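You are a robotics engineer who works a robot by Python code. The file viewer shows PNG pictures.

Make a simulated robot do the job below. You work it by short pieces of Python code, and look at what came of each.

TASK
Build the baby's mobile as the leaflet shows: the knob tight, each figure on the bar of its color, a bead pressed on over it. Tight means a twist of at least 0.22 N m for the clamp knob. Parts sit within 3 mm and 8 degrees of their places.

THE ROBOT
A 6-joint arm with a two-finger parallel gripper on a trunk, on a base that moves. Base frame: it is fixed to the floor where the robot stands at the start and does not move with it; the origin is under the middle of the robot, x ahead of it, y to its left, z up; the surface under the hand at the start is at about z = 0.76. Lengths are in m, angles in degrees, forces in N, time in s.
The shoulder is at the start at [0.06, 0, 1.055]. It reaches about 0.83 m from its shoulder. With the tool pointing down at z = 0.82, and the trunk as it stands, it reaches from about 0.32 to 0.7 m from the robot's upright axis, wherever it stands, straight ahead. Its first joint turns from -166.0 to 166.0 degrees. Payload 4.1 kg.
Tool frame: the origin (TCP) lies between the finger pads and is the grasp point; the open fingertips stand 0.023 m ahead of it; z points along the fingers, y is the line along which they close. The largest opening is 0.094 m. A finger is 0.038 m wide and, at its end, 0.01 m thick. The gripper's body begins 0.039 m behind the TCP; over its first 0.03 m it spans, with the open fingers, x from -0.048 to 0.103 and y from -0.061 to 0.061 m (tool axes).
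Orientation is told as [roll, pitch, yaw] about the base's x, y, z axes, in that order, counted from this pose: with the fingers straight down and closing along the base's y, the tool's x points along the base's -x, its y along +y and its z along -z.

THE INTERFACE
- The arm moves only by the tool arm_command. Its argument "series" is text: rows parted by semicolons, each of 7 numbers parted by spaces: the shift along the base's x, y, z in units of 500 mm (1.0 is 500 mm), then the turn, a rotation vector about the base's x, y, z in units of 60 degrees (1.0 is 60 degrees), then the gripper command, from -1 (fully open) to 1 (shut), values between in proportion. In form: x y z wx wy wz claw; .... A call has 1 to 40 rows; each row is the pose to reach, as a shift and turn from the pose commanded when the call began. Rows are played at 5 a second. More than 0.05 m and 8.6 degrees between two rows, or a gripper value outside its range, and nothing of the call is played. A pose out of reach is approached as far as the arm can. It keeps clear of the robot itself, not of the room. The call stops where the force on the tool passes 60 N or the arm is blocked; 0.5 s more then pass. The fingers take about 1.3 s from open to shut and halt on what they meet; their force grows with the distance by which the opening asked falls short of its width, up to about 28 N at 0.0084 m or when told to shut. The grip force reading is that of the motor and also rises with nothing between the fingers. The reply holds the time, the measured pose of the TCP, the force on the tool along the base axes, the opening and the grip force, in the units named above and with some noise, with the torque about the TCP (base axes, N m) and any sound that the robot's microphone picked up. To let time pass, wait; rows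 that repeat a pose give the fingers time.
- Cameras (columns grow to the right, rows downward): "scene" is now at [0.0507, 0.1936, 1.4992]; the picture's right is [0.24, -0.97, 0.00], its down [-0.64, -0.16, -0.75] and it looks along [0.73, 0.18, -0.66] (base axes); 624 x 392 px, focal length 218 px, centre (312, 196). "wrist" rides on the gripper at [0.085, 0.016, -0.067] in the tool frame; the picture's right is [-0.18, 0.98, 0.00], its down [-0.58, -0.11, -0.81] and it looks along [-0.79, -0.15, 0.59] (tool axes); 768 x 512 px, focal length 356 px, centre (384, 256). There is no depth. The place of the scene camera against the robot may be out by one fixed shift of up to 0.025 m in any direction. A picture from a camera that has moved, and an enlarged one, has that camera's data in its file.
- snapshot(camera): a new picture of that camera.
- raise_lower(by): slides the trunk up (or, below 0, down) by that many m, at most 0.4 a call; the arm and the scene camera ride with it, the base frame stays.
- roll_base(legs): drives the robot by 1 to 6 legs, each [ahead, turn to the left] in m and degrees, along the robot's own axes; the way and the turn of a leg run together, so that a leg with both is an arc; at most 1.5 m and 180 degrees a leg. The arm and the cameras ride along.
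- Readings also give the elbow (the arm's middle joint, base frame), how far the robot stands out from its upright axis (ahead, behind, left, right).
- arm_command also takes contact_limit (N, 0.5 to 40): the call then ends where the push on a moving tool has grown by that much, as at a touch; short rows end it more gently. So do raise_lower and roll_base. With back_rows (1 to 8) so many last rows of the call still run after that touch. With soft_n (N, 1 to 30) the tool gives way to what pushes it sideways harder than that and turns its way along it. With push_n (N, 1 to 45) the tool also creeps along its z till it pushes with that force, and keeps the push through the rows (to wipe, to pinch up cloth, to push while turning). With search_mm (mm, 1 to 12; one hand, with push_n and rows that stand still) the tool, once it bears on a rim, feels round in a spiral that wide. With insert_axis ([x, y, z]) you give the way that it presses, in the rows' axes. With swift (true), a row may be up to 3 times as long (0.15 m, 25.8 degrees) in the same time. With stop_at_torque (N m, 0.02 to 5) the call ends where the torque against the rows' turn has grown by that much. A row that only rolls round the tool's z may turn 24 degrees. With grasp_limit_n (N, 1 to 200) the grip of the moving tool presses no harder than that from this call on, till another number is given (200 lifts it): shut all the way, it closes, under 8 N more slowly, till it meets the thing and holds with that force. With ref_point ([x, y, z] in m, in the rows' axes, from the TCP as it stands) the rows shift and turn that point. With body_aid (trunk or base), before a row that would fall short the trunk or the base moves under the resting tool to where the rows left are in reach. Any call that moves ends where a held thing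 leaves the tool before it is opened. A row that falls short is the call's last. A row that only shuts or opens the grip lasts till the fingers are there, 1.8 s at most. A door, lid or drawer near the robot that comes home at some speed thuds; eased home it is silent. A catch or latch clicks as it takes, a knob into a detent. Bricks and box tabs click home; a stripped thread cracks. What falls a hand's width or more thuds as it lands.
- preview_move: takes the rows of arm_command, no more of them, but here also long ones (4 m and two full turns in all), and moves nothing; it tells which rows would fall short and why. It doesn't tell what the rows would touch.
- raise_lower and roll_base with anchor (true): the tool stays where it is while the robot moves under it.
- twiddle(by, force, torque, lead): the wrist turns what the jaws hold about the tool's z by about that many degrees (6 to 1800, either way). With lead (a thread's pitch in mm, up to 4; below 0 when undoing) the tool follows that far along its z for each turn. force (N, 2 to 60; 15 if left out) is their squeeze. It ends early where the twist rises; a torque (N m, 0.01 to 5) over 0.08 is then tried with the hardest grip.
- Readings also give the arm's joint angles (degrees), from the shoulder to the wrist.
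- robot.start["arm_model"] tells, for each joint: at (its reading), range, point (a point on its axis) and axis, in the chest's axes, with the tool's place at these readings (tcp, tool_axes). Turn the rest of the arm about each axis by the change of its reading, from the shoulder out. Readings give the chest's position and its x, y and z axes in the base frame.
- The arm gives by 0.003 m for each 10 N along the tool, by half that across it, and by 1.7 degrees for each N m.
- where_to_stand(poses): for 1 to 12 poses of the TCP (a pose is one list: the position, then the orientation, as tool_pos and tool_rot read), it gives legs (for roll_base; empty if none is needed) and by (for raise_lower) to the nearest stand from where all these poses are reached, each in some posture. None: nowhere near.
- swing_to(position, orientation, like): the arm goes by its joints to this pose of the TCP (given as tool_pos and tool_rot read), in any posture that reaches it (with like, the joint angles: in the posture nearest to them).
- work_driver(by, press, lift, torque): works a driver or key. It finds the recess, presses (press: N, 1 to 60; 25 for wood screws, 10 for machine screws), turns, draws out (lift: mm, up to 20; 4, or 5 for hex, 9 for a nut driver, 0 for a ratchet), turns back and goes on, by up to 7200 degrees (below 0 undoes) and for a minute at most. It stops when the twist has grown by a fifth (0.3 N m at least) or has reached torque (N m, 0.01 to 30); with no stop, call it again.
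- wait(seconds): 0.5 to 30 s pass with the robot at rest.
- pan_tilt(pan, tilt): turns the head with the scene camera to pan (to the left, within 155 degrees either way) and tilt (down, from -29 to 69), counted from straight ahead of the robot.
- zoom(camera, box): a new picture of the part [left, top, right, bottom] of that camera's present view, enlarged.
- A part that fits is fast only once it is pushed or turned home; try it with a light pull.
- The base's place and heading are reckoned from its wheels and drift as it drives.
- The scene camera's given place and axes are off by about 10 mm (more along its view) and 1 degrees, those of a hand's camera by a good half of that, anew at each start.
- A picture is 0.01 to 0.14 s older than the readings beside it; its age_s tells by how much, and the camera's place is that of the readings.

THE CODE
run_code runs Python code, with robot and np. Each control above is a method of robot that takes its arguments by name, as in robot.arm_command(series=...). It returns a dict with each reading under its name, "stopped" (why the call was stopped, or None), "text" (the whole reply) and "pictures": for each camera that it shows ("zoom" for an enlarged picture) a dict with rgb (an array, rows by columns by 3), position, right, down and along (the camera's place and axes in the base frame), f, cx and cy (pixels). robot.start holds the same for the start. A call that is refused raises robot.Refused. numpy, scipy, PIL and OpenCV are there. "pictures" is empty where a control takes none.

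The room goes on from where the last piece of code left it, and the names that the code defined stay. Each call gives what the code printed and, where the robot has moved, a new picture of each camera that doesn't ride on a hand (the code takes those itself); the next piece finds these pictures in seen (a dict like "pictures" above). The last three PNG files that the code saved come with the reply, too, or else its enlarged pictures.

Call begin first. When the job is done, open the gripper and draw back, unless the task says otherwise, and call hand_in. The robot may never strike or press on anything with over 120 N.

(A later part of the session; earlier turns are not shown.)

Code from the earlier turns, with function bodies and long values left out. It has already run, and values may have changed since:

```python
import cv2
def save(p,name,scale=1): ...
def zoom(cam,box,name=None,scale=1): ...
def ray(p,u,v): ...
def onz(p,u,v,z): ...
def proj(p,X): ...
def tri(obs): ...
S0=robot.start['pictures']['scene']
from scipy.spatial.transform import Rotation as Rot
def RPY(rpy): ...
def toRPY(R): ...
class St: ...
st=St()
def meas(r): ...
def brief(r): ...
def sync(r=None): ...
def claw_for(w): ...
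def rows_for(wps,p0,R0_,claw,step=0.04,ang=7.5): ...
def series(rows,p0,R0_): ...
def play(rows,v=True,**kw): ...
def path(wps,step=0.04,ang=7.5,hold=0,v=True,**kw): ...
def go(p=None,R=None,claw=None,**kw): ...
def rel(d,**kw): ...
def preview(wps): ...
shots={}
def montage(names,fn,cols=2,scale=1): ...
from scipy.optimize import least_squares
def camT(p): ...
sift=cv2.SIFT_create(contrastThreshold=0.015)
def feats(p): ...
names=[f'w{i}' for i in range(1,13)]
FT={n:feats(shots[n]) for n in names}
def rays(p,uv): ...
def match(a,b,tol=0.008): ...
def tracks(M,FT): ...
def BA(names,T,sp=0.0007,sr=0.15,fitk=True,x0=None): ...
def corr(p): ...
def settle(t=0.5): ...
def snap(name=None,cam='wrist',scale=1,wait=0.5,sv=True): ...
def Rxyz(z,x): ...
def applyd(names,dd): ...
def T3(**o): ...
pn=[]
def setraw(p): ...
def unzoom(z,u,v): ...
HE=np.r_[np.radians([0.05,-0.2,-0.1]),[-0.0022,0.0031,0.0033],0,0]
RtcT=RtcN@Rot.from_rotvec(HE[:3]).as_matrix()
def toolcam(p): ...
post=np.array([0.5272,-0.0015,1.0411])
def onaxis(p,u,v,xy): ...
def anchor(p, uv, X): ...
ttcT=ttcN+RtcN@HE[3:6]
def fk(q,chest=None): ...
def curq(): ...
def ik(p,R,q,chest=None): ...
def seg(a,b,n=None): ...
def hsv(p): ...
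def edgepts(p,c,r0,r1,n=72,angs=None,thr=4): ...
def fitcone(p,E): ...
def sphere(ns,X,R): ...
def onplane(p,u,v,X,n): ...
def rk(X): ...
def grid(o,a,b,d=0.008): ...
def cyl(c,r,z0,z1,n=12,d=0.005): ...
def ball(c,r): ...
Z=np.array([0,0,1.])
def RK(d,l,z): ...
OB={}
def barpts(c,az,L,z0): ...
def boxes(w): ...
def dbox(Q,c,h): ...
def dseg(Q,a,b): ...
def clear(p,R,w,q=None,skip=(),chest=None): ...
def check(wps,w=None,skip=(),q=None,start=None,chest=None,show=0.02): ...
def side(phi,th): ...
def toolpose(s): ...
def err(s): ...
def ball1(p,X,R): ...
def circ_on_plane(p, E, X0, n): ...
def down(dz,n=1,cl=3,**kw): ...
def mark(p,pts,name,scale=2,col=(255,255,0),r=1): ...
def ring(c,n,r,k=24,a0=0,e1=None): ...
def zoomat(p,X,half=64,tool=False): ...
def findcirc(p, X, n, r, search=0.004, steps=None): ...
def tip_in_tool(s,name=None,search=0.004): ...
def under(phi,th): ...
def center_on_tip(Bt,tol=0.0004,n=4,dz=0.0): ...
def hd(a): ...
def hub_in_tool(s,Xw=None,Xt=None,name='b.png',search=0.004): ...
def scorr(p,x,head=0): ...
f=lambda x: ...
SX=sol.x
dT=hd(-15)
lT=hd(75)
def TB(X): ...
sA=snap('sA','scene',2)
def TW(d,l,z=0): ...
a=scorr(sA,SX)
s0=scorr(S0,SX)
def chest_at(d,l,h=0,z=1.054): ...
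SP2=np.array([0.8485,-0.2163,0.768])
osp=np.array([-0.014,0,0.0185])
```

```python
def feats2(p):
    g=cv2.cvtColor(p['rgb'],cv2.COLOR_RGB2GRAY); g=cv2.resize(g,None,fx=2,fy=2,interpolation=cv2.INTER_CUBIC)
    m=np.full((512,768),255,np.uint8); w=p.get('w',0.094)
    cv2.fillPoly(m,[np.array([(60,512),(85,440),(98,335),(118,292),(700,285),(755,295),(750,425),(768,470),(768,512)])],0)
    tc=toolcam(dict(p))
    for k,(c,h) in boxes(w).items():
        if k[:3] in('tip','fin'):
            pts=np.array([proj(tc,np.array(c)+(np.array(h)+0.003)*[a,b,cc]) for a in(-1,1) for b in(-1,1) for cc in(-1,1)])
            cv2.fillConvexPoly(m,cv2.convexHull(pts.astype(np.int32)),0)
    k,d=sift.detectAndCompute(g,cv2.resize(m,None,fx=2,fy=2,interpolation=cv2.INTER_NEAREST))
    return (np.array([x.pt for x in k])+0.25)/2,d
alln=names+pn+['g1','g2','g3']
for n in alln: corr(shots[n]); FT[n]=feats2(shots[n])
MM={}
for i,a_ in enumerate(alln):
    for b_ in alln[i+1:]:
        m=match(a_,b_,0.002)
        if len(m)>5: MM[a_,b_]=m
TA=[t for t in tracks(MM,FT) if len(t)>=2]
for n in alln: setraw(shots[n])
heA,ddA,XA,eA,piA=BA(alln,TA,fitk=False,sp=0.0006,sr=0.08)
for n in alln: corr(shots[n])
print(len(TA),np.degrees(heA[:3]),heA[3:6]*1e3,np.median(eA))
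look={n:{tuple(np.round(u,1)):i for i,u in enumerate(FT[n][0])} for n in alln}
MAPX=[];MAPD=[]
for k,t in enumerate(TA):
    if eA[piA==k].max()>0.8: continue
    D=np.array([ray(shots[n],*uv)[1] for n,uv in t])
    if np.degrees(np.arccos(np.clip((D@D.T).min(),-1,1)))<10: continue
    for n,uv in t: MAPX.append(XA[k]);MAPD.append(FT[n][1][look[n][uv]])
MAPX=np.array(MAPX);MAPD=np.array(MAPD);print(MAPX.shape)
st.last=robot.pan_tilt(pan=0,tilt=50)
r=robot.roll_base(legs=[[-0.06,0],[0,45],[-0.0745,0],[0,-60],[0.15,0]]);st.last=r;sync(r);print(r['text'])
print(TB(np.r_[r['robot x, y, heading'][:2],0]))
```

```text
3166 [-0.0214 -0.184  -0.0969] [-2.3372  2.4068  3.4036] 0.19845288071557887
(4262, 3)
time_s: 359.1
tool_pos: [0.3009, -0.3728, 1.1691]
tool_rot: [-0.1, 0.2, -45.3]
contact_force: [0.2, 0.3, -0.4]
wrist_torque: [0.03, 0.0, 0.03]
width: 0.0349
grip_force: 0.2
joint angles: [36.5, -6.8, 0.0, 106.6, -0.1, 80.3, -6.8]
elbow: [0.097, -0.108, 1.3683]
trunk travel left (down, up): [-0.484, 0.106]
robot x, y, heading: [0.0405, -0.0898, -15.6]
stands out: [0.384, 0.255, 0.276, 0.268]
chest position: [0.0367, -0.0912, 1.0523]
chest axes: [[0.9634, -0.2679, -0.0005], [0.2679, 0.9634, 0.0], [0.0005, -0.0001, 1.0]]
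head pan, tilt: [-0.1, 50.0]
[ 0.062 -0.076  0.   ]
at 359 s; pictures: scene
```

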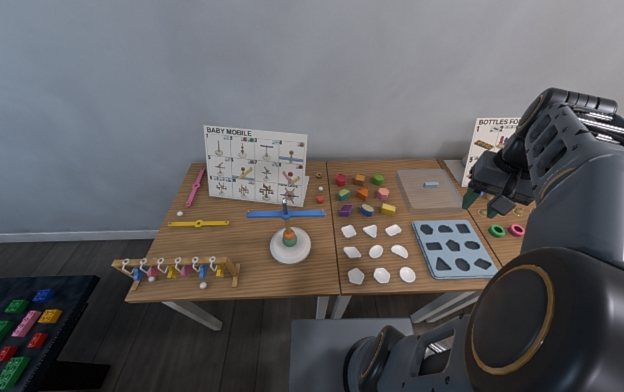

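```python
st.TR=np.eye(3); st.Tt=np.zeros(3)   # map = TR @ odo + Tt
def meas(r): return st.TR@np.array(r['tool_pos'])+st.Tt, st.TR@RPY(r['tool_rot'])
def series(rows,p0,R0_):
    out=[]
    for p,R,c in rows:
        d=st.TR.T@(p-p0)/0.5; w=st.TR.T@np.degrees(Rot.from_matrix(R@R0_.T).as_rotvec())/60
        out.append(' '.join(f'{x:.6f}' for x in [*d,*w,c]))
    return '; '.join(out)
def corr(p):
    if 'raw' not in p:
        Rc,c=camT(p); p['raw']=(st.TR@Rc,st.TR@c+st.Tt)
    Rc,c=p['raw']; R=Rc@Rot.from_rotvec(HE[:3]).as_matrix()
    p['position']=c+Rc@HE[3:6]; p['right'],p['down'],p['along']=R.T
    return p
def curchest(): return (st.TR@np.array(st.last['chest position'])+st.Tt,st.TR@np.array(st.last['chest axes']).T)
_fk=fk
def fk(q,chest=None): return _fk(q,chest or curchest())
def brief(r):
    p,R=meas(r)
    s=f"t={r['time_s']} pos={p} rot={toRPY(R).round(1)} F={r['contact_force']} T={r['wrist_torque']} w={r['width']} g={r['grip_force']}"
    known=('time_s','tool_pos','tool_rot','contact_force','wrist_torque','width','grip_force','joint angles','elbow','trunk travel','robot x, y','stands out','chest position','chest axes','head pan','joints allow')
    ex=[l for l in r['text'].split('\n') if l and not l.startswith(known)]
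    return s+(' | '+' / '.join(ex) if ex else '')
def down(dz,n=1,cl=3,**kw):
    for i in range(n):
        r=rel([0,0,-dz],contact_limit=cl,v=False,**kw); pm,_=meas(r)
        ex=[l for l in r['text'].split('\n') if l.startswith(('sound','heard','microphone'))]
        print(pm,'err',((pm-st.p)*1e3).round(1),r['contact_force'],r['wrist_torque'],r['width'],'STOP' if r['stopped'] else '',*ex)
        if r['stopped']: print(brief(r)[90:]); return False
    return True
def localize(ss,gate=60,apply=True):
    O=[]
    for s in ss:
        uv,d=feats2(s); mm=cv2.BFMatcher().knnMatch(d,MAPD,k=4)
        for m in mm:
            oth=[x for x in m[1:] if np.linalg.norm(MAPX[x.trainIdx]-MAPX[m[0].trainIdx])>0.003]
            if oth and m[0].distance>0.8*oth[0].distance: continue
            X=MAPX[m[0].trainIdx]
            if (X-s['position'])@s['along']>0.03 and np.linalg.norm(proj(s,X)-uv[m[0].queryIdx])<gate: O.append((s,uv[m[0].queryIdx],X))
    c0=np.r_[ss[0]['position'][:2],0]
    def TT_(x): R=Rot.from_euler('z',x[2]).as_matrix(); return R,c0-R@c0+[x[0],x[1],0]
    def f(x):
        R,t=TT_(x); return np.concatenate([proj(s,R.T@(X-t))-uv for s,uv,X in O])
    x=np.zeros(3)
    for sc in(10,3,1): x=least_squares(f,x,loss='cauchy',f_scale=sc,x_scale=0.01).x
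    e=np.linalg.norm(f(x).reshape(-1,2),axis=1); print('localize',len(O),(e<1.5).sum(),'shift mm',(x[:2]*1e3).round(1),'deg',np.degrees(x[2]).round(2))
    if apply and (e<1.5).sum()>20:
        R,t=TT_(x); st.TR=R@st.TR; st.Tt=R@st.Tt+t; st.p=R@st.p+t; st.R=R@st.R
        return True
    return False
go(TW(0.42,-0.05,1.14),RPY([0,0,-15]))
go(TW(0.52,0.02,1.12),RPY([0,10,0])); l1=snap('l1')
go(TW(0.58,0.20,1.12),RPY([0,20,20])); l2=snap('l2')
localize([l1],apply=False);localize([l2],apply=False);localize([l1,l2])
print(TB(curchest()[0]))
```

```text
t=360.9 pos=[ 0.3958 -0.1569  1.1408] rot=[ -0.2   0.  -14.9] F=[-0.7, 0.1, -0.2] T=[0.02, -0.01, -0.01] w=0.0349 g=0.0
t=362.2 pos=[ 0.5097 -0.1143  1.1199] rot=[ 0.2 10.2 -0.1] F=[0.6, 1.2, -0.3] T=[-0.02, -0.02, -0.02] w=0.0349 g=0.0
t=364.3 pos=[0.613  0.0424 1.1201] rot=[-0.1 20.  20.1] F=[-0.2, -0.8, -0.1] T=[-0.02, 0.05, -0.03] w=0.0349 g=0.1
localize 144 97 shift mm [-0.2 -1.7] deg -0.09
localize 141 109 shift mm [ 0.9 -3.8] deg -0.05
localize 285 200 shift mm [ 0.2 -2.6] deg -0.09
[ 0.06  -0.08   1.054]
at 365 s; pictures: scene, l1.png, l2.png
```

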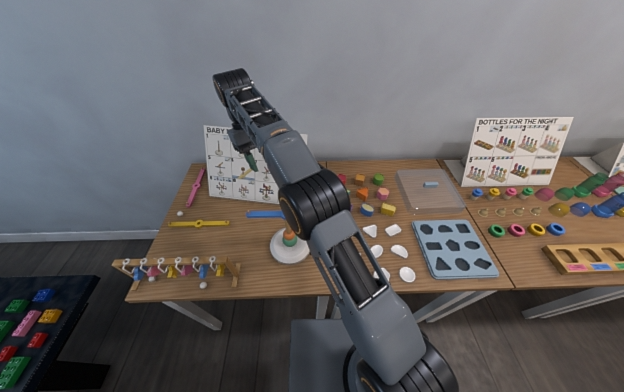

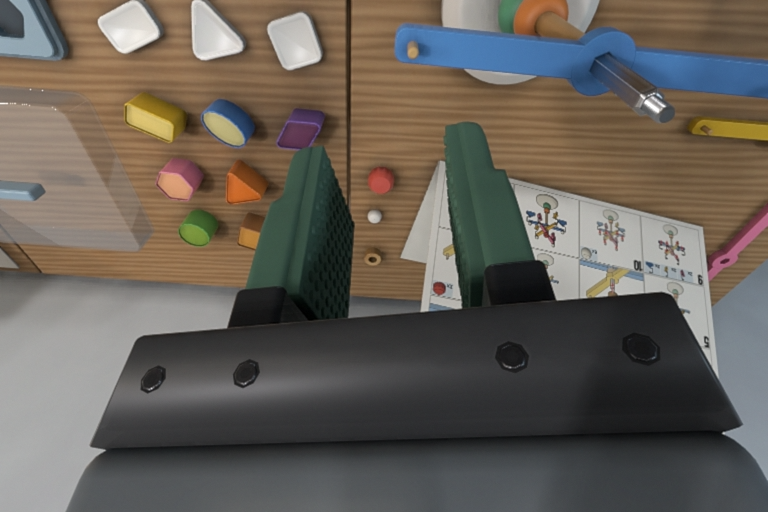

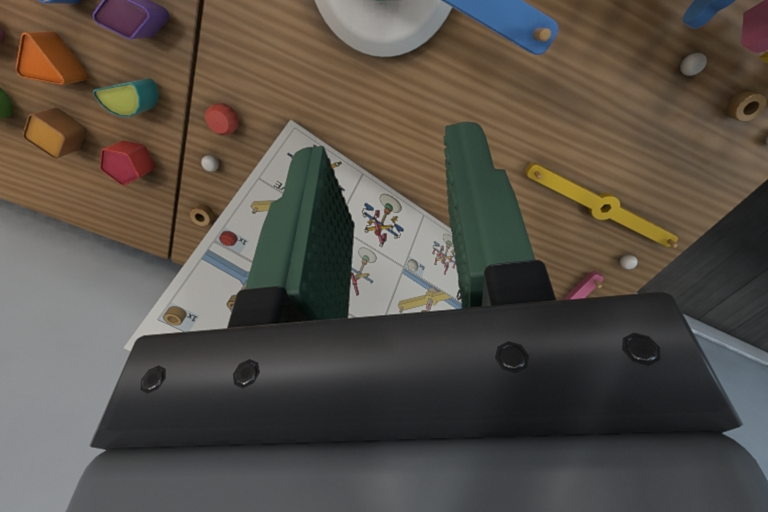

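```python
print('leaflet corner',TB(tri([(l2,125,348),(a,692/2,139/2)])[0]),tri([(l2,125,348),(a,692/2,139/2)])[1])
print('sp2',TB(T3(l1=(373,259),l2=(201,216),p0=(304,283),p1=(16,83))[0]) if 0 else TB(T3(p0=(304,283),p1=(16,83),p4=(548,274))[0]))
r=robot.roll_base(legs=[[0.018,0]]);st.last=r;sync(r);print(brief(r),TB(curchest()[0]))
l2=snap('l2',sv=False);localize([l2])
Rs=side(33-15,50);ps=SP2-Rs@osp
wps=[(TW(0.55,0.0,1.12),RPY([0,0,-60])),(TW(0.60,-0.04,1.12),RPY([0,0,-110])),(TW(0.68,-0.04,1.08),side(55,50)),(TW(0.76,-0.03,1.0),Rs),(ps+Z*0.10-dT*0.02,Rs),(ps+Z*0.04,Rs),(ps,Rs)]
check(wps,w=0.045,skip=('sp2',),show=0.03)
```

```text
leaflet corner [0.85  0.065 1.016] [np.float64(0.00034445296972098415), np.float64(0.000344452969720889)]
sp2 [0.88  0.009 0.768]
t=365.7 pos=[0.6288 0.0349 1.1212] rot=[-0.1 19.8 20. ] F=[-0.1, 1.1, 0.3] T=[0.01, -0.01, -0.01] w=0.0349 g=0.0 [ 0.077 -0.081  1.054]
localize 138 112 shift mm [-1.   0.6] deg 0.08
[ 0.531 -0.142  1.12 ] q [-12.  10.  96.   0.  74.  56.] err 0.0000 jump 7 {}
[ 0.569 -0.194  1.12 ] q [ -6.  18.  86.   0.  77. 100.] err 0.0000 jump 3 {}
[ 0.646 -0.215  1.08 ] q [ 9. 30. 86. 55. 66. 76.] err 0.0000 jump 4 {}
[ 0.726 -0.226  1.   ] q [ 2. 37. 89. 71. 28. 87.] err 0.0000 jump 4 {}
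[ 0.824 -0.213  0.891] q [-2. 65. 57. 64. 26. 97.] err 0.0000 jump 4 {'leaflet': (20, 'body')}
[ 0.844 -0.218  0.831] q [ -2.  78.  42.  61.  27. 101.] err 0.0000 jump 4 {'leaflet': (21, 'body')}
[ 0.844 -0.218  0.791] q [ -2.  85.  36.  62.  27. 100.] err 0.0000 jump 2 {'table': (1, 'tip+'), 'b6': (9, 'motor'), 'leaflet': (22, 'tip-')}
at 366 s; pictures: scene
```

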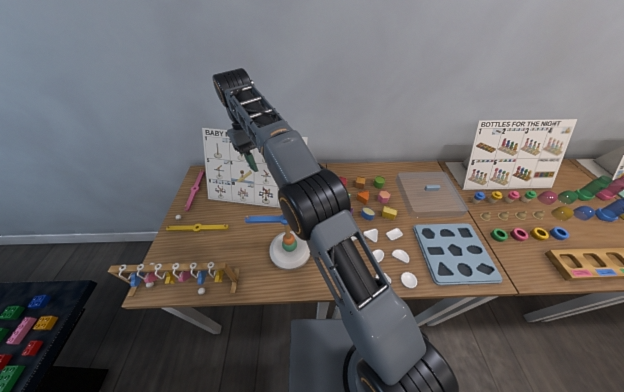

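```python
l2=shots['l2']
for n,o in dict(red=dict(w1=(292,226),p4=(484,294)),teal=dict(w1=(285,192),p4=(445,281),w12=(310,298)),purple=dict(w1=(276,151),p4=(400,258),w12=(288,247))).items():
    X,e=T3(**o);print(n,TB(X),e); OB[n]=np.vstack([cyl(X,r_,0.76,X[2]+0.003,16) for r_ in(0.012,0.027)])
SP2=TW(0.88,0.009,0.768)
for phi,th in((33,50),(28,48),(25,45)):
    Rs=side(phi-15,th);ps=SP2-Rs@osp
    check([(TW(0.55,0.0,1.12),RPY([0,0,-60])),(TW(0.60,-0.04,1.12),RPY([0,0,-110])),(TW(0.68,-0.04,1.08),side(55,50)),(TW(0.76,-0.03,1.0),Rs),(ps+Z*0.10-dT*0.02,Rs),(ps,Rs)],w=0.045,skip=('sp2',),show=0.03)
```

```text
red [ 0.845 -0.094  0.767] [6.7 6.7]
teal [ 0.749 -0.092  0.782] [0.6 0.6 0.5]
purple [ 0.661 -0.093  0.784] [2.8 1.7 2.1]
[ 0.531 -0.142  1.12 ] q [-12.  10.  96.   0.  74.  56.] err 0.0000 jump 7 {}
[ 0.569 -0.194  1.12 ] q [ -6.  18.  86.   0.  77. 100.] err 0.0000 jump 3 {}
[ 0.646 -0.215  1.08 ] q [ 9. 30. 86. 55. 66. 76.] err 0.0000 jump 4 {}
[ 0.726 -0.226  1.   ] q [ 2. 37. 89. 71. 28. 87.] err 0.0000 jump 4 {}
[ 0.828 -0.215  0.891] q [-2. 66. 55. 62. 27. 99.] err 0.0000 jump 5 {'leaflet': (22, 'body')}
[ 0.847 -0.221  0.791] q [ -2.  87.  32.  58.  28. 104.] err 0.0000 jump 5 {'table': (1, 'tip+'), 'b6': (12, 'motor'), 'red': (16, 'motor'), 'leaflet': (23, 'body')}
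[ 0.531 -0.142  1.12 ] q [-12.  10.  96.   0.  74.  56.] err 0.0000 jump 7 {}
[ 0.569 -0.194  1.12 ] q [ -6.  18.  86.   0.  77. 100.] err 0.0000 jump 3 {}
[ 0.646 -0.215  1.08 ] q [ 9. 30. 86. 55. 66. 76.] err 0.0000 jump 4 {}
[ 0.726 -0.226  1.   ] q [ 1. 36. 89. 65. 23. 96.] err 0.0000 jump 4 {}
[ 0.829 -0.215  0.891] q [ -3.  65.  56.  55.  23. 110.] err 0.0000 jump 4 {'leaflet': (20, 'body')}
[ 0.848 -0.22   0.791] q [ -3.  85.  34.  52.  24. 113.] err 0.0000 jump 5 {'table': (1, 'tip+'), 'b6': (12, 'motor'), 'leaflet': (21, 'body'), 'red': (21, 'motor')}
[ 0.531 -0.142  1.12 ] q [-12.  10.  96.   0.  74.  56.] err 0.0000 jump 7 {}
[ 0.569 -0.194  1.12 ] q [ -6.  18.  86.   0.  77. 100.] err 0.0000 jump 3 {}
[ 0.646 -0.215  1.08 ] q [ 9. 30. 86. 55. 66. 76.] err 0.0000 jump 4 {}
[ 0.726 -0.226  1.   ] q [ -0.  36.  88.  54.  22. 110.] err 0.0000 jump 6 {}
[ 0.83  -0.214  0.891] q [ -4.  65.  55.  42.  23. 125.] err 0.0000 jump 4 {'leaflet': (18, 'body')}
[ 0.849 -0.22   0.791] q [ -4.  86.  32.  39.  24. 128.] err 0.0000 jump 5 {'table': (1, 'tip+'), 'b6': (15, 'motor'), 'leaflet': (20, 'body'), 'red': (27, 'motor'), 'blueM': (27, 'fore0')}
at 366 s; pictures: none, as the robot has not moved
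```

```python
OB['red']=np.vstack([cyl(TW(0.83,-0.093),r_,0.76,0.79,16) for r_ in(0.012,0.03)])
Rs=side(28-15,48);ps=SP2-Rs@osp
path([(TW(0.55,0.0,1.12),RPY([0,0,-60]),claw_for(0.045)),(TW(0.60,-0.04,1.12),RPY([0,0,-110])),(TW(0.68,-0.04,1.08),side(55,50)),(TW(0.76,-0.03,1.0),Rs)])
path([(ps+Z*0.10-dT*0.02,Rs),(ps+Z*0.04,Rs)],step=0.02)
s=snap('a');print(err(s),st.last['joint angles'],st.last['chest position'])
z=zoomat(s,SP2,48); shots['spz1']=z; save(z,'b.png')
```

```text
t=372.8 pos=[ 0.7288 -0.2251  0.9982] rot=[   0.    48.1 -167.3] F=[0.0, 0.1, 0.1] T=[0.0, 0.01, 0.0] w=0.0449 g=0.1
t=375.5 pos=[ 0.8496 -0.2224  0.8303] rot=[  -0.   48. -167.] F=[0.5, 0.5, 0.4] T=[0.04, -0.01, 0.01] w=0.0449 g=0.1
[ 1.33 -1.55  0.41 -0.   -0.08 -0.22] [-2.9, 78.3, 0.0, 40.7, 51.0, 24.2, 113.9] [0.0526, -0.0963, 1.0538]
at 376 s; pictures: scene, a.png, b.png
```

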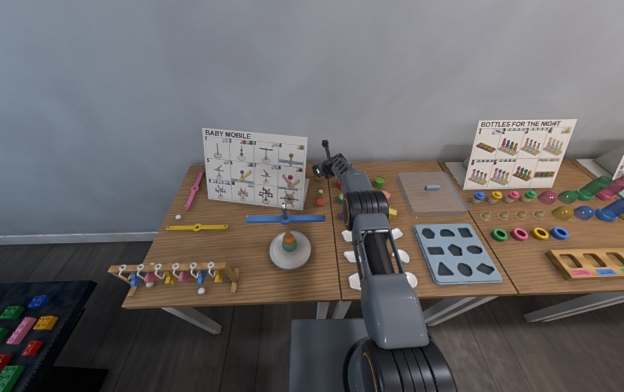

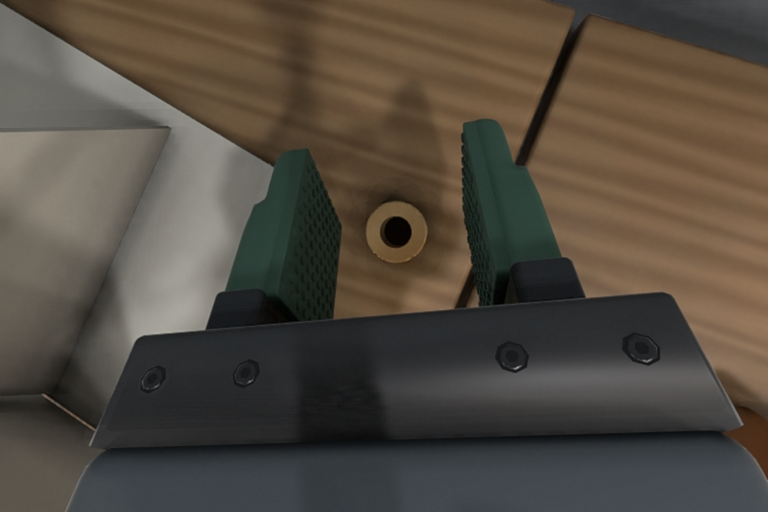

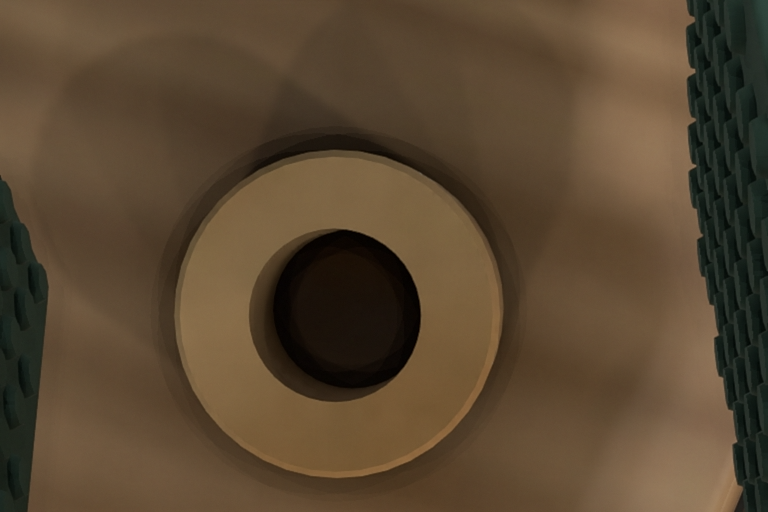

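```python
for zz in(0.774,0.776):
    X=onz(z,335,315,zz); c,r,sc=findcirc(z,X,Z,0.0073,0.001); co,ro,sco=findcirc(z,X,Z,0.0138,0.001); print(zz,c,r,co,ro)
E=edgepts(z,(352,308),70,84,angs=np.linspace(70,230,30));print(circ_on_plane(z,E,np.r_[c[:2],0.76],Z))
print(onz(shots['p0'],304,283,0.775))
```

```text
0.774 [ 0.8474 -0.2156  0.774 ] 0.007429419180676951 [ 0.8474 -0.2157  0.774 ] 0.014145117815138537
0.776 [ 0.8474 -0.2158  0.776 ] 0.007342610519502647 [ 0.8475 -0.2159  0.776 ] 0.013970442078010587
(array([ 0.8474, -0.2157,  0.76  ]), np.float64(0.0074246639074591605), np.float64(1.0))
[ 0.8443 -0.2135  0.775 ]
at 376 s; pictures: none, as the robot has not moved
```

```python
SP2=np.array([0.8474,-0.2157,0.767]); osp=np.array([-0.0149,0,0.0193]); ps=SP2-Rs@osp
def ring_in_tool(s,Xw=None,Xt=None,r=0.00742,name='b.png',search=0.004,half=48):
    tp,tR=toolpose(s); X=tR.T@(Xw-tp) if Xt is None else Xt; up=tR.T@Z
    z=toolcam(zoomat(s,X,half,True)); c,rr,sc=findcirc(z,X,up,r,search)
    if name: mark(z,ring(c,up,rr),name,1)
    return c,rr,sc,tR,z
def grab_spacer(SP,Rs,osp):
    ps=SP-Rs@osp
    go(ps+Z*0.012,Rs,step=0.008)
    for i in range(2):
        s=snap(); c,rr,sc,tR,z=ring_in_tool(s,SP+Z*0.007); d=tR@(c-osp)-Z*0.007; print('off',d*1e3,rr,sc)
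        assert abs(rr-0.00742)<0.0003
        if i==0: rel([d[0],d[1],-0.005],v=False)
    rel([d[0]*0.7,d[1]*0.7,-0.002],v=False)
    down(0.003,3,cl=2.5)
    s=snap(); c,rr,sc,tR,z=ring_in_tool(s,SP+Z*0.007); d=tR@(c-osp)-Z*0.007; print('off',d*1e3,rr,sc,toolpose(s)[0]-ps)
    return c
c=grab_spacer(SP2,Rs,osp)
```

```text
t=377.4 pos=[ 0.8459 -0.2183  0.8024] rot=[   0.1   48.1 -167.1] F=[0.8, 0.7, 0.4] T=[0.02, 0.03, -0.02] w=0.0449 g=0.0
off [ -1.9854   0.9567 -11.615 ] 0.007490575307175159 4.4080215
off [ 0.3166 -0.7441 -6.061 ] 0.007487472788526469 4.619818
[ 0.8432 -0.217   0.7927] err [ 1.9 -0.8 -0.3] [-0.6, -0.6, 0.5] [0.0, 0.01, 0.0] 0.0449 
[ 0.8437 -0.2165  0.7891] err [ 2.4 -0.3 -0.9] [0.7, -1.1, -0.2] [0.02, 0.02, -0.02] 0.0449 
[ 0.8436 -0.2167  0.7888] err [0. 0. 0.] [-0.7, -0.4, 0.4] [0.03, 0.03, 0.03] 0.0449 STOP
03, 0.03, 0.03] w=0.0449 g=0.0 | stopped in row 1: the force on the tool changed by as much as was asked; the commanded pose now lies on the row's line, as far along as the tool got
off [ 0.1441 -0.3689  1.5223] 0.00745177781117775 4.734426 [ 0.0008  0.0004 -0.0015]
at 382 s; pictures: scene, b.png
```

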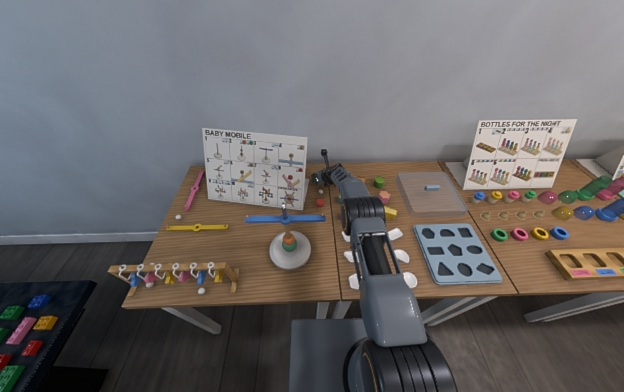

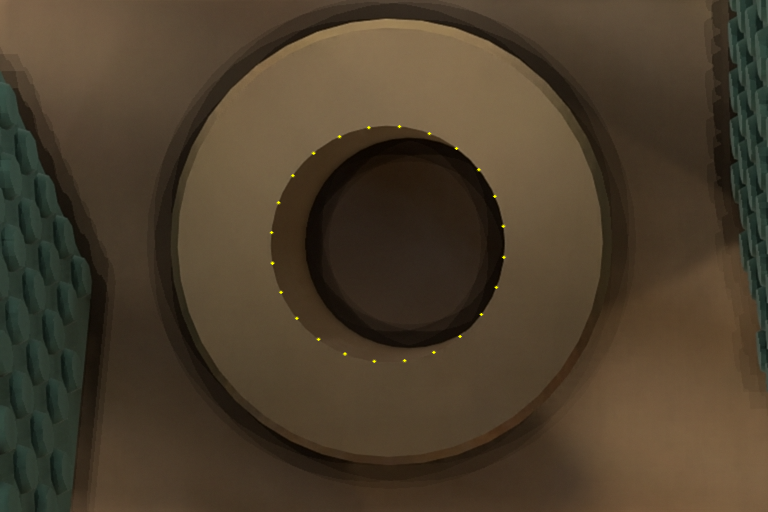

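```python
def close_spacer(c):
    rel(Z*0.001,v=False)
    go(claw=claw_for(0.034),hold=1)
    go(claw=1,grasp_limit_n=18,hold=3)
    s=snap(); c,rr,sc,tR,z=ring_in_tool(s,Xt=tR_.T@(np.r_[(toolpose(s)[0]+tR_@c)[:2],0.774]-toolpose(s)[0])) if False else ring_in_tool(s,np.r_[(toolpose(s)[0]+toolpose(s)[1]@c)[:2],0.774]); print(c*1e3,rr)
    return c
def held_spacer(c):
    s=snap('a'); c,rr,sc,tR,z=ring_in_tool(s,Xt=c); up=tR.T@Z
    mark(z,ring(c,up,rr)+ring(c-up*0.0141,up,rr),'b.png',1); print(c*1e3,rr); return c
c=close_spacer(c)
rel(Z*0.03,step=0.008)
St_=held_spacer(c)
```

```text
t=383.5 pos=[ 0.8425 -0.2162  0.7907] rot=[  -0.1   48.1 -167.2] F=[-0.3, 0.6, -0.3] T=[0.01, 0.01, 0.02] w=0.0337 g=0.0 | mean force: [0.08, 0.12, 0.18]
t=385.1 pos=[ 0.8426 -0.2162  0.7906] rot=[  -0.1   48.1 -167.2] F=[1.0, 0.6, 0.3] T=[0.01, 0.0, 0.0] w=0.0266 g=16.6 | mean force: [-0.14, -0.11, 0.25]
[-8.935   0.1949 15.1693] 0.0074841859583280905
t=386.8 pos=[ 0.842  -0.2175  0.8199] rot=[   0.    48.  -167.2] F=[0.5, -0.3, -0.5] T=[0.02, -0.01, -0.02] w=0.0266 g=16.6
[-8.9579  0.2054 15.1438] 0.007516241953686765
at 387 s; pictures: scene, a.png, b.png
```

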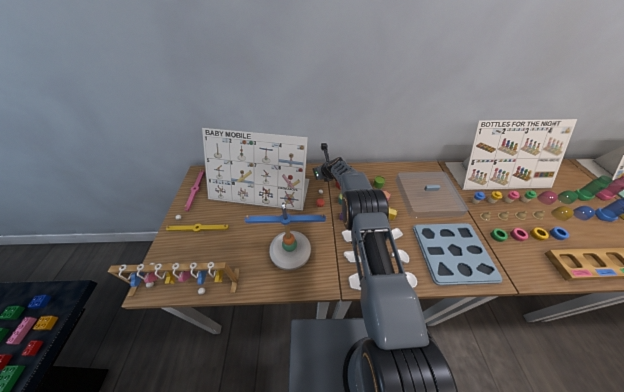

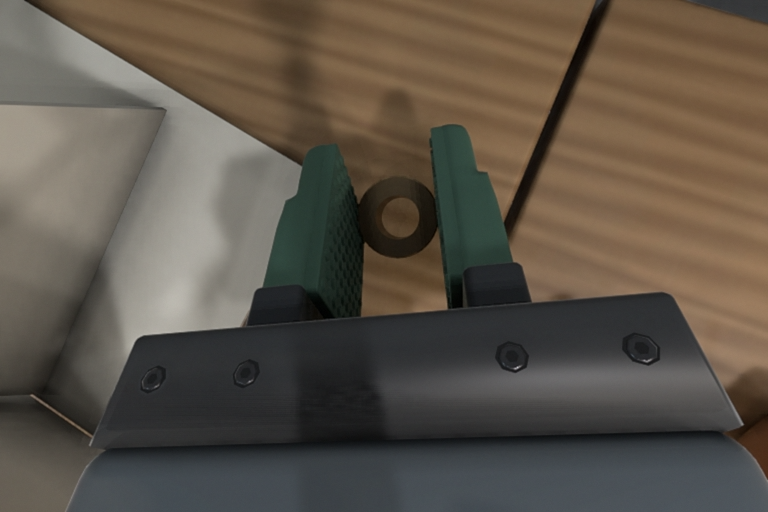

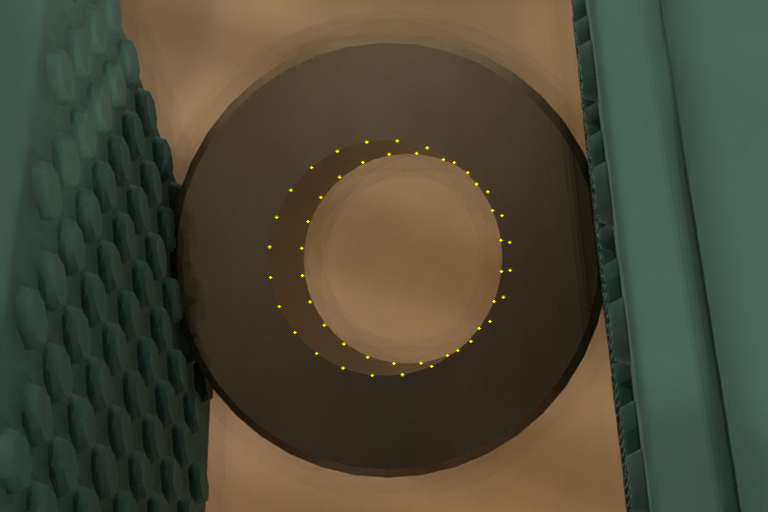

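```python
del OB['sp2']
Rp=side(45,48)
wps=[(ps+Z*0.10-dT*0.02,Rs),(TW(0.76,-0.03,1.0),Rs),(TW(0.66,-0.0,1.10),side(35,48)),(post+Z*0.06-Rp@St_,Rp)]
check(wps+[(np.r_[post[:2],0.986]-Rp@St_,Rp)])
path(wps,step=0.03)
go(post+Z*0.022-Rp@St_,step=0.008)
s=snap('a'); c,r,sc,tR=tip_in_tool(s,'b.png'); tp,_=toolpose(s); print(tp+tR@c,tR@(c-St_)*1e3,r,sc)
```

```text
[ 0.824 -0.212  0.891] q [ -3.  64.  59.  57.  22. 107.] err 0.0000 jump 3 {'leaflet': (16, 'body')}
[ 0.726 -0.226  1.   ] q [ 1. 36. 89. 65. 23. 96.] err 0.0000 jump 4 {'leaflet': (20, 'body')}
[ 0.638 -0.171  1.1  ] q [  2.  17. 101.  57.  45.  91.] err 0.0000 jump 2 {}
[ 0.523 -0.005  1.118] q [-18.  -5. 124.  57.  36.  97.] err 0.0000 jump 2 {}
[ 0.523 -0.005  1.003] q [-18.   8. 133.  90.  30.  59.] err 0.0000 jump 5 {'blueM': (4, 'tip-'), 'post': (7, 'fin+')}
t=391.8 pos=[ 0.5215 -0.0033  1.1194] rot=[  -0.2   48.1 -135.2] F=[-0.8, -0.2, 0.3] T=[0.0, 0.01, -0.02] w=0.0266 g=16.2
t=393.2 pos=[ 0.5241 -0.0041  1.0804] rot=[  -0.2   48.1 -135.2] F=[0.8, 0.1, -0.5] T=[-0.04, 0.04, -0.03] w=0.0266 g=16.7
[ 0.5271 -0.0016  1.0411] [ -0.2108  -1.1602 -22.4907] 0.0029494588947120456 3.7830143
at 394 s; pictures: scene, a.png, b.png
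```

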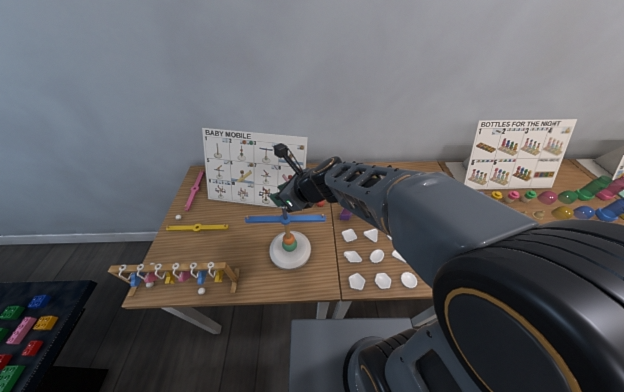

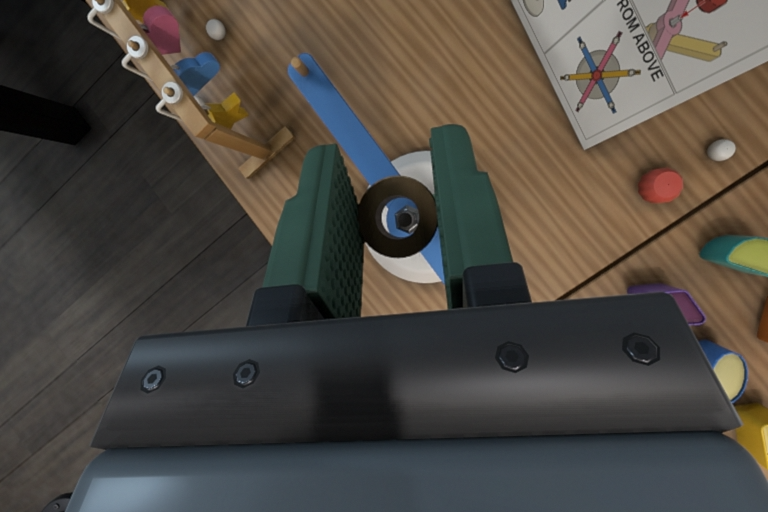

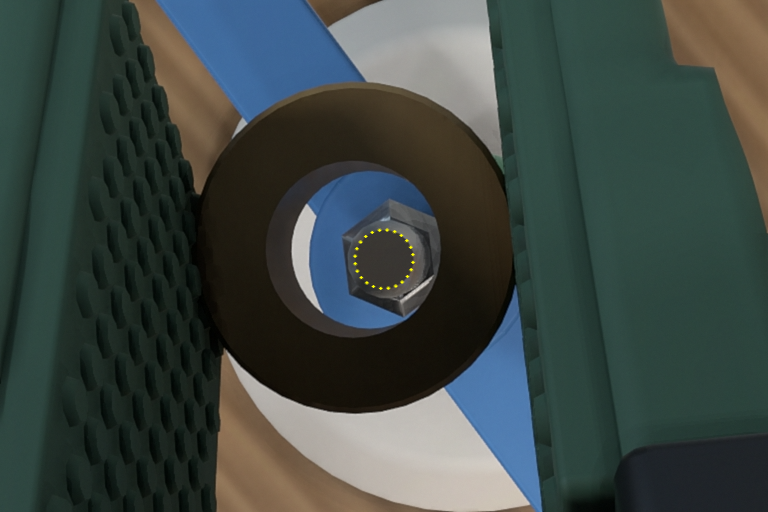

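```python
def thread_spacer(St_,ztop):
    s=snap(); c,r,sc,tR=tip_in_tool(s); d=tR@(c-St_)
    rel([d[0]*0.7,d[1]*0.7,-0.003],v=False)
    if not down(0.008,2,cl=3): return
    print(center_on_tip(St_,tol=0.0005,n=4))
    if not down(0.004,4,cl=5): return
    zt=(st.p+st.R@St_)[2]; n=int(np.ceil((zt-ztop-0.005)/0.009))
    if n>0 and not down((zt-ztop-0.005)/n,n,cl=5): return
    down(0.004,4,cl=4)
thread_spacer(St_,0.9595+0.012+0.014)
s=snap('a'); tp,tR=toolpose(s); print('top of spacer',tp+tR@St_)
```

```text
[ 0.5229 -0.0042  1.0689] err [-0.3  1.7  0. ] [0.2, 0.0, -0.1] [0.02, 0.03, 0.01] 0.0266 
[ 0.5226 -0.006   1.0602] err [-0.6 -0.1 -0.7] [0.3, -0.4, 0.0] [-0.01, 0.0, -0.01] 0.0266 
tip off [ 0.51 -0.7  -3.17] 2.96 3.09
tip off [-0.21  0.47 -2.43] 3.0 3.06
tip off [-0.23  0.35 -3.76] 3.0 3.12
True
[ 0.5221 -0.0061  1.0566] err [-1.3  0.  -0.3] [0.0, 0.3, 0.2] [-0.01, 0.01, -0.01] 0.0266 
[ 0.522  -0.0068  1.0531] err [-1.4 -0.7  0.2] [1.1, 0.6, 0.3] [0.02, -0.01, -0.01] 0.0266 
[ 0.5222 -0.0066  1.049 ] err [-1.2 -0.5  0.1] [0.2, 0.5, -0.9] [-0.01, 0.01, -0.02] 0.0266 
[ 0.5228 -0.0069  1.0457] err [-0.6 -0.8  0.8] [-0.8, 1.2, 0.9] [0.06, 0.0, 0.0] 0.0266 
[ 0.522  -0.0063  1.0382] err [-1.4 -0.2  0.8] [-2.5, 0.5, 1.1] [0.0, 0.08, 0.01] 0.0266 
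[ 0.5239 -0.0064  1.0313] err [ 0.5 -0.3  1.4] [-0.5, 0.0, -0.3] [0.01, 0.0, 0.0] 0.0266 
[ 0.523  -0.0062  1.0213] err [-0.4 -0.1 -1. ] [0.2, -0.4, 0.3] [-0.02, -0.01, -0.01] 0.0266 
[ 0.5236 -0.0076  1.0156] err [ 0.2 -1.5  0.8] [-0.8, 0.9, 0.9] [0.01, 0.01, 0.01] 0.0266 
[ 0.5225 -0.0057  1.0073] err [-0.9  0.4  0. ] [-0.5, 0.3, -0.6] [0.0, 0.01, 0.01] 0.0266 
[ 0.5233 -0.0067  1.0054] err [0. 0. 0.] [-0.3, 0.7, 0.0] [0.01, 0.0, 0.01] 0.0266 STOP
1, 0.0, 0.01] w=0.0266 g=16.9 | stopped in row 1: the force on the tool changed by as much as was asked; the commanded pose now lies on the row's line, as far along as the tool got
top of spacer [ 0.5271 -0.0027  0.9886]
at 406 s; pictures: scene, b.png, a.png
```

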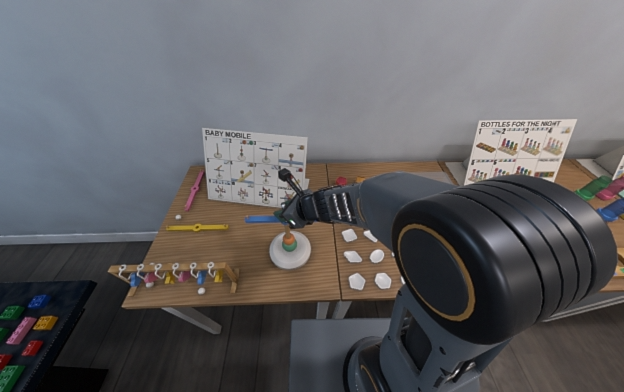

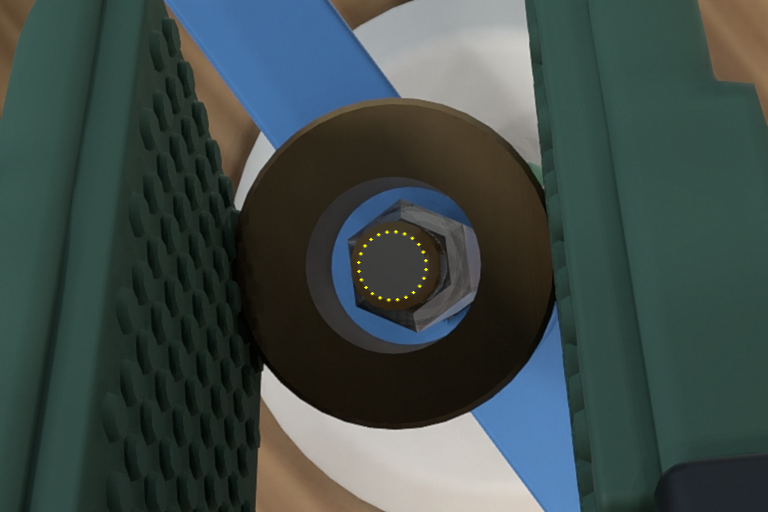

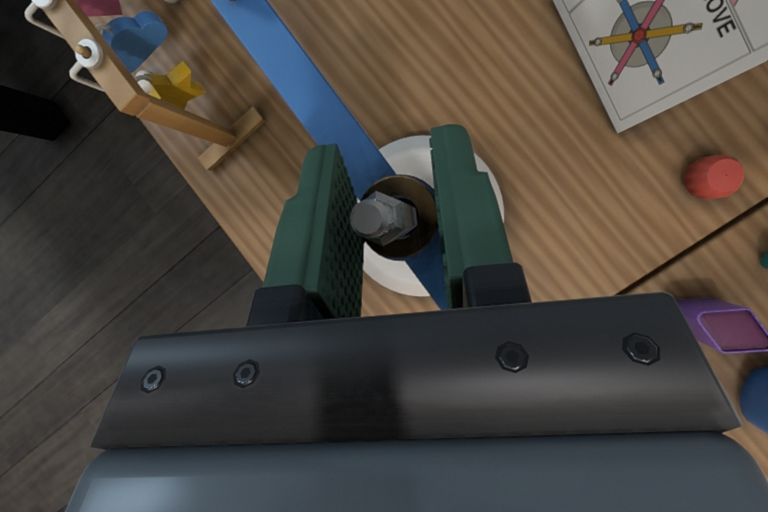

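```python
go(claw=claw_for(0.045),hold=2)
rel(-Rp[:,2]*0.03+Z*0.005,step=0.01); rel(-Rp[:,2]*0.05+Z*0.03,step=0.02)
OB['spM1']=cyl(post,0.0142,0.972,0.987)
def sideview(yaw,zc,name,dist=0.14,half=64,X=None):
    X=np.r_[post[:2],zc] if X is None else X
    R=RPY([0,-20,yaw]); 
    # point seen 17 degrees above the picture's centre
    dcam=R@(RtcT@np.array([0,-0.3,1.0]));dcam/=np.linalg.norm(dcam)
    return X-dcam*dist-R@ttcT,R
p_,R_=sideview(45,0.99,'',0.17); print(p_)
wps=[(st.p+Z*0.04,RPY([0,20,-100])),(np.r_[p_[:2]-[0.0,0.02],1.11],RPY([0,0,-40])),(np.r_[p_[:2],1.11],R_),(p_,R_)]
check(wps,w=0.045,show=0.03)
```

```text
t=407.4 pos=[ 0.5233 -0.0067  1.0053] rot=[  -0.2   48.1 -135.1] F=[0.0, -0.5, 0.0] T=[0.02, 0.0, 0.02] w=0.0457 g=0.3 | mean force: [-0.05, 0.1, -0.15]
t=408.7 pos=[ 0.5086 -0.0222  1.0312] rot=[  -0.2   48.  -135.2] F=[-0.1, 0.3, -0.1] T=[0.0, 0.02, 0.02] w=0.0457 g=0.0
t=410.0 pos=[ 0.482  -0.0466  1.0934] rot=[  -0.3   48.  -135.3] F=[0.0, 0.7, -1.0] T=[0.0, 0.0, -0.03] w=0.0457 g=0.0
[ 0.4928 -0.0265  1.0473]
[ 0.481 -0.049  1.134] q [-17.  -1. 109.  21.  70.  94.] err 0.0000 jump 5 {}
[ 0.493 -0.047  1.11 ] q [-26.   4. 105.   0.  71.  50.] err 0.0001 jump 3 {}
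[ 0.493 -0.027  1.11 ] q [-23.  -4. 115.  15.  53. -45.] err 0.0000 jump 5 {}
[ 0.493 -0.027  1.047] q [-23.   1. 122.  18.  43. -49.] err 0.0000 jump 2 {'post': (17, 'tip-')}
at 410 s; pictures: scene
```

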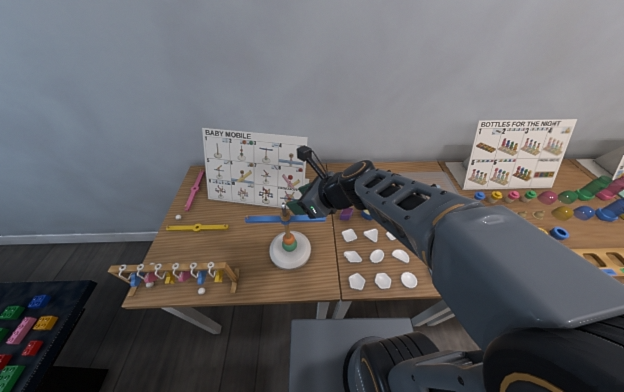

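```python
def lookat(X,yaw,pitch,dist,v=-0.05):
    R=RPY([0,pitch,yaw]); dcam=R@(RtcT@np.array([0,v,1.0]));dcam/=np.linalg.norm(dcam)
    return X-dcam*dist-R@ttcT,R
p_,R_=lookat(np.r_[post[:2],0.98],0,-15,0.21); print(p_)
wps=[(st.p+Z*0.04,RPY([0,20,-100]),-1),(np.r_[p_[:2]-[0.0,0.02],1.11],RPY([0,0,-40])),(np.r_[p_[:2],1.11],R_),(p_,R_)]
check(wps,w=0.094,show=0.03); path(wps)
s=snap('sv1'); z=zoomat(s,np.r_[post[:2],0.98],48); shots['svz1']=z
pts=[]
for zz in(0.9595,0.9715,0.9856): pts+=ring(np.r_[post[:2],zz],Z,0.017 if zz<0.98 else 0.0141)
mark(z,pts,'b.png',1.5)
```

```text
[0.4337 0.0164 1.0223]
[ 0.481 -0.049  1.134] q [-17.  -1. 109.  21.  70.  94.] err 0.0000 jump 5 {}
[ 0.434 -0.004  1.11 ] q [-34.  -4. 114.   0.  70.  59.] err 0.0001 jump 2 {}
[0.434 0.016 1.11 ] q [-41. -10. 121.  -8.  56.  29.] err 0.0001 jump 3 {}
[0.434 0.016 1.022] q [-41.  -4. 131. -10.  40.  32.] err 0.0000 jump 3 {}
t=415.1 pos=[0.4335 0.0137 1.0218] rot=[  0.1 -15.    0.4] F=[0.1, -1.1, 0.6] T=[-0.01, -0.01, -0.01] w=0.0941 g=0.0
at 416 s; pictures: scene, sv1.png, b.png
```

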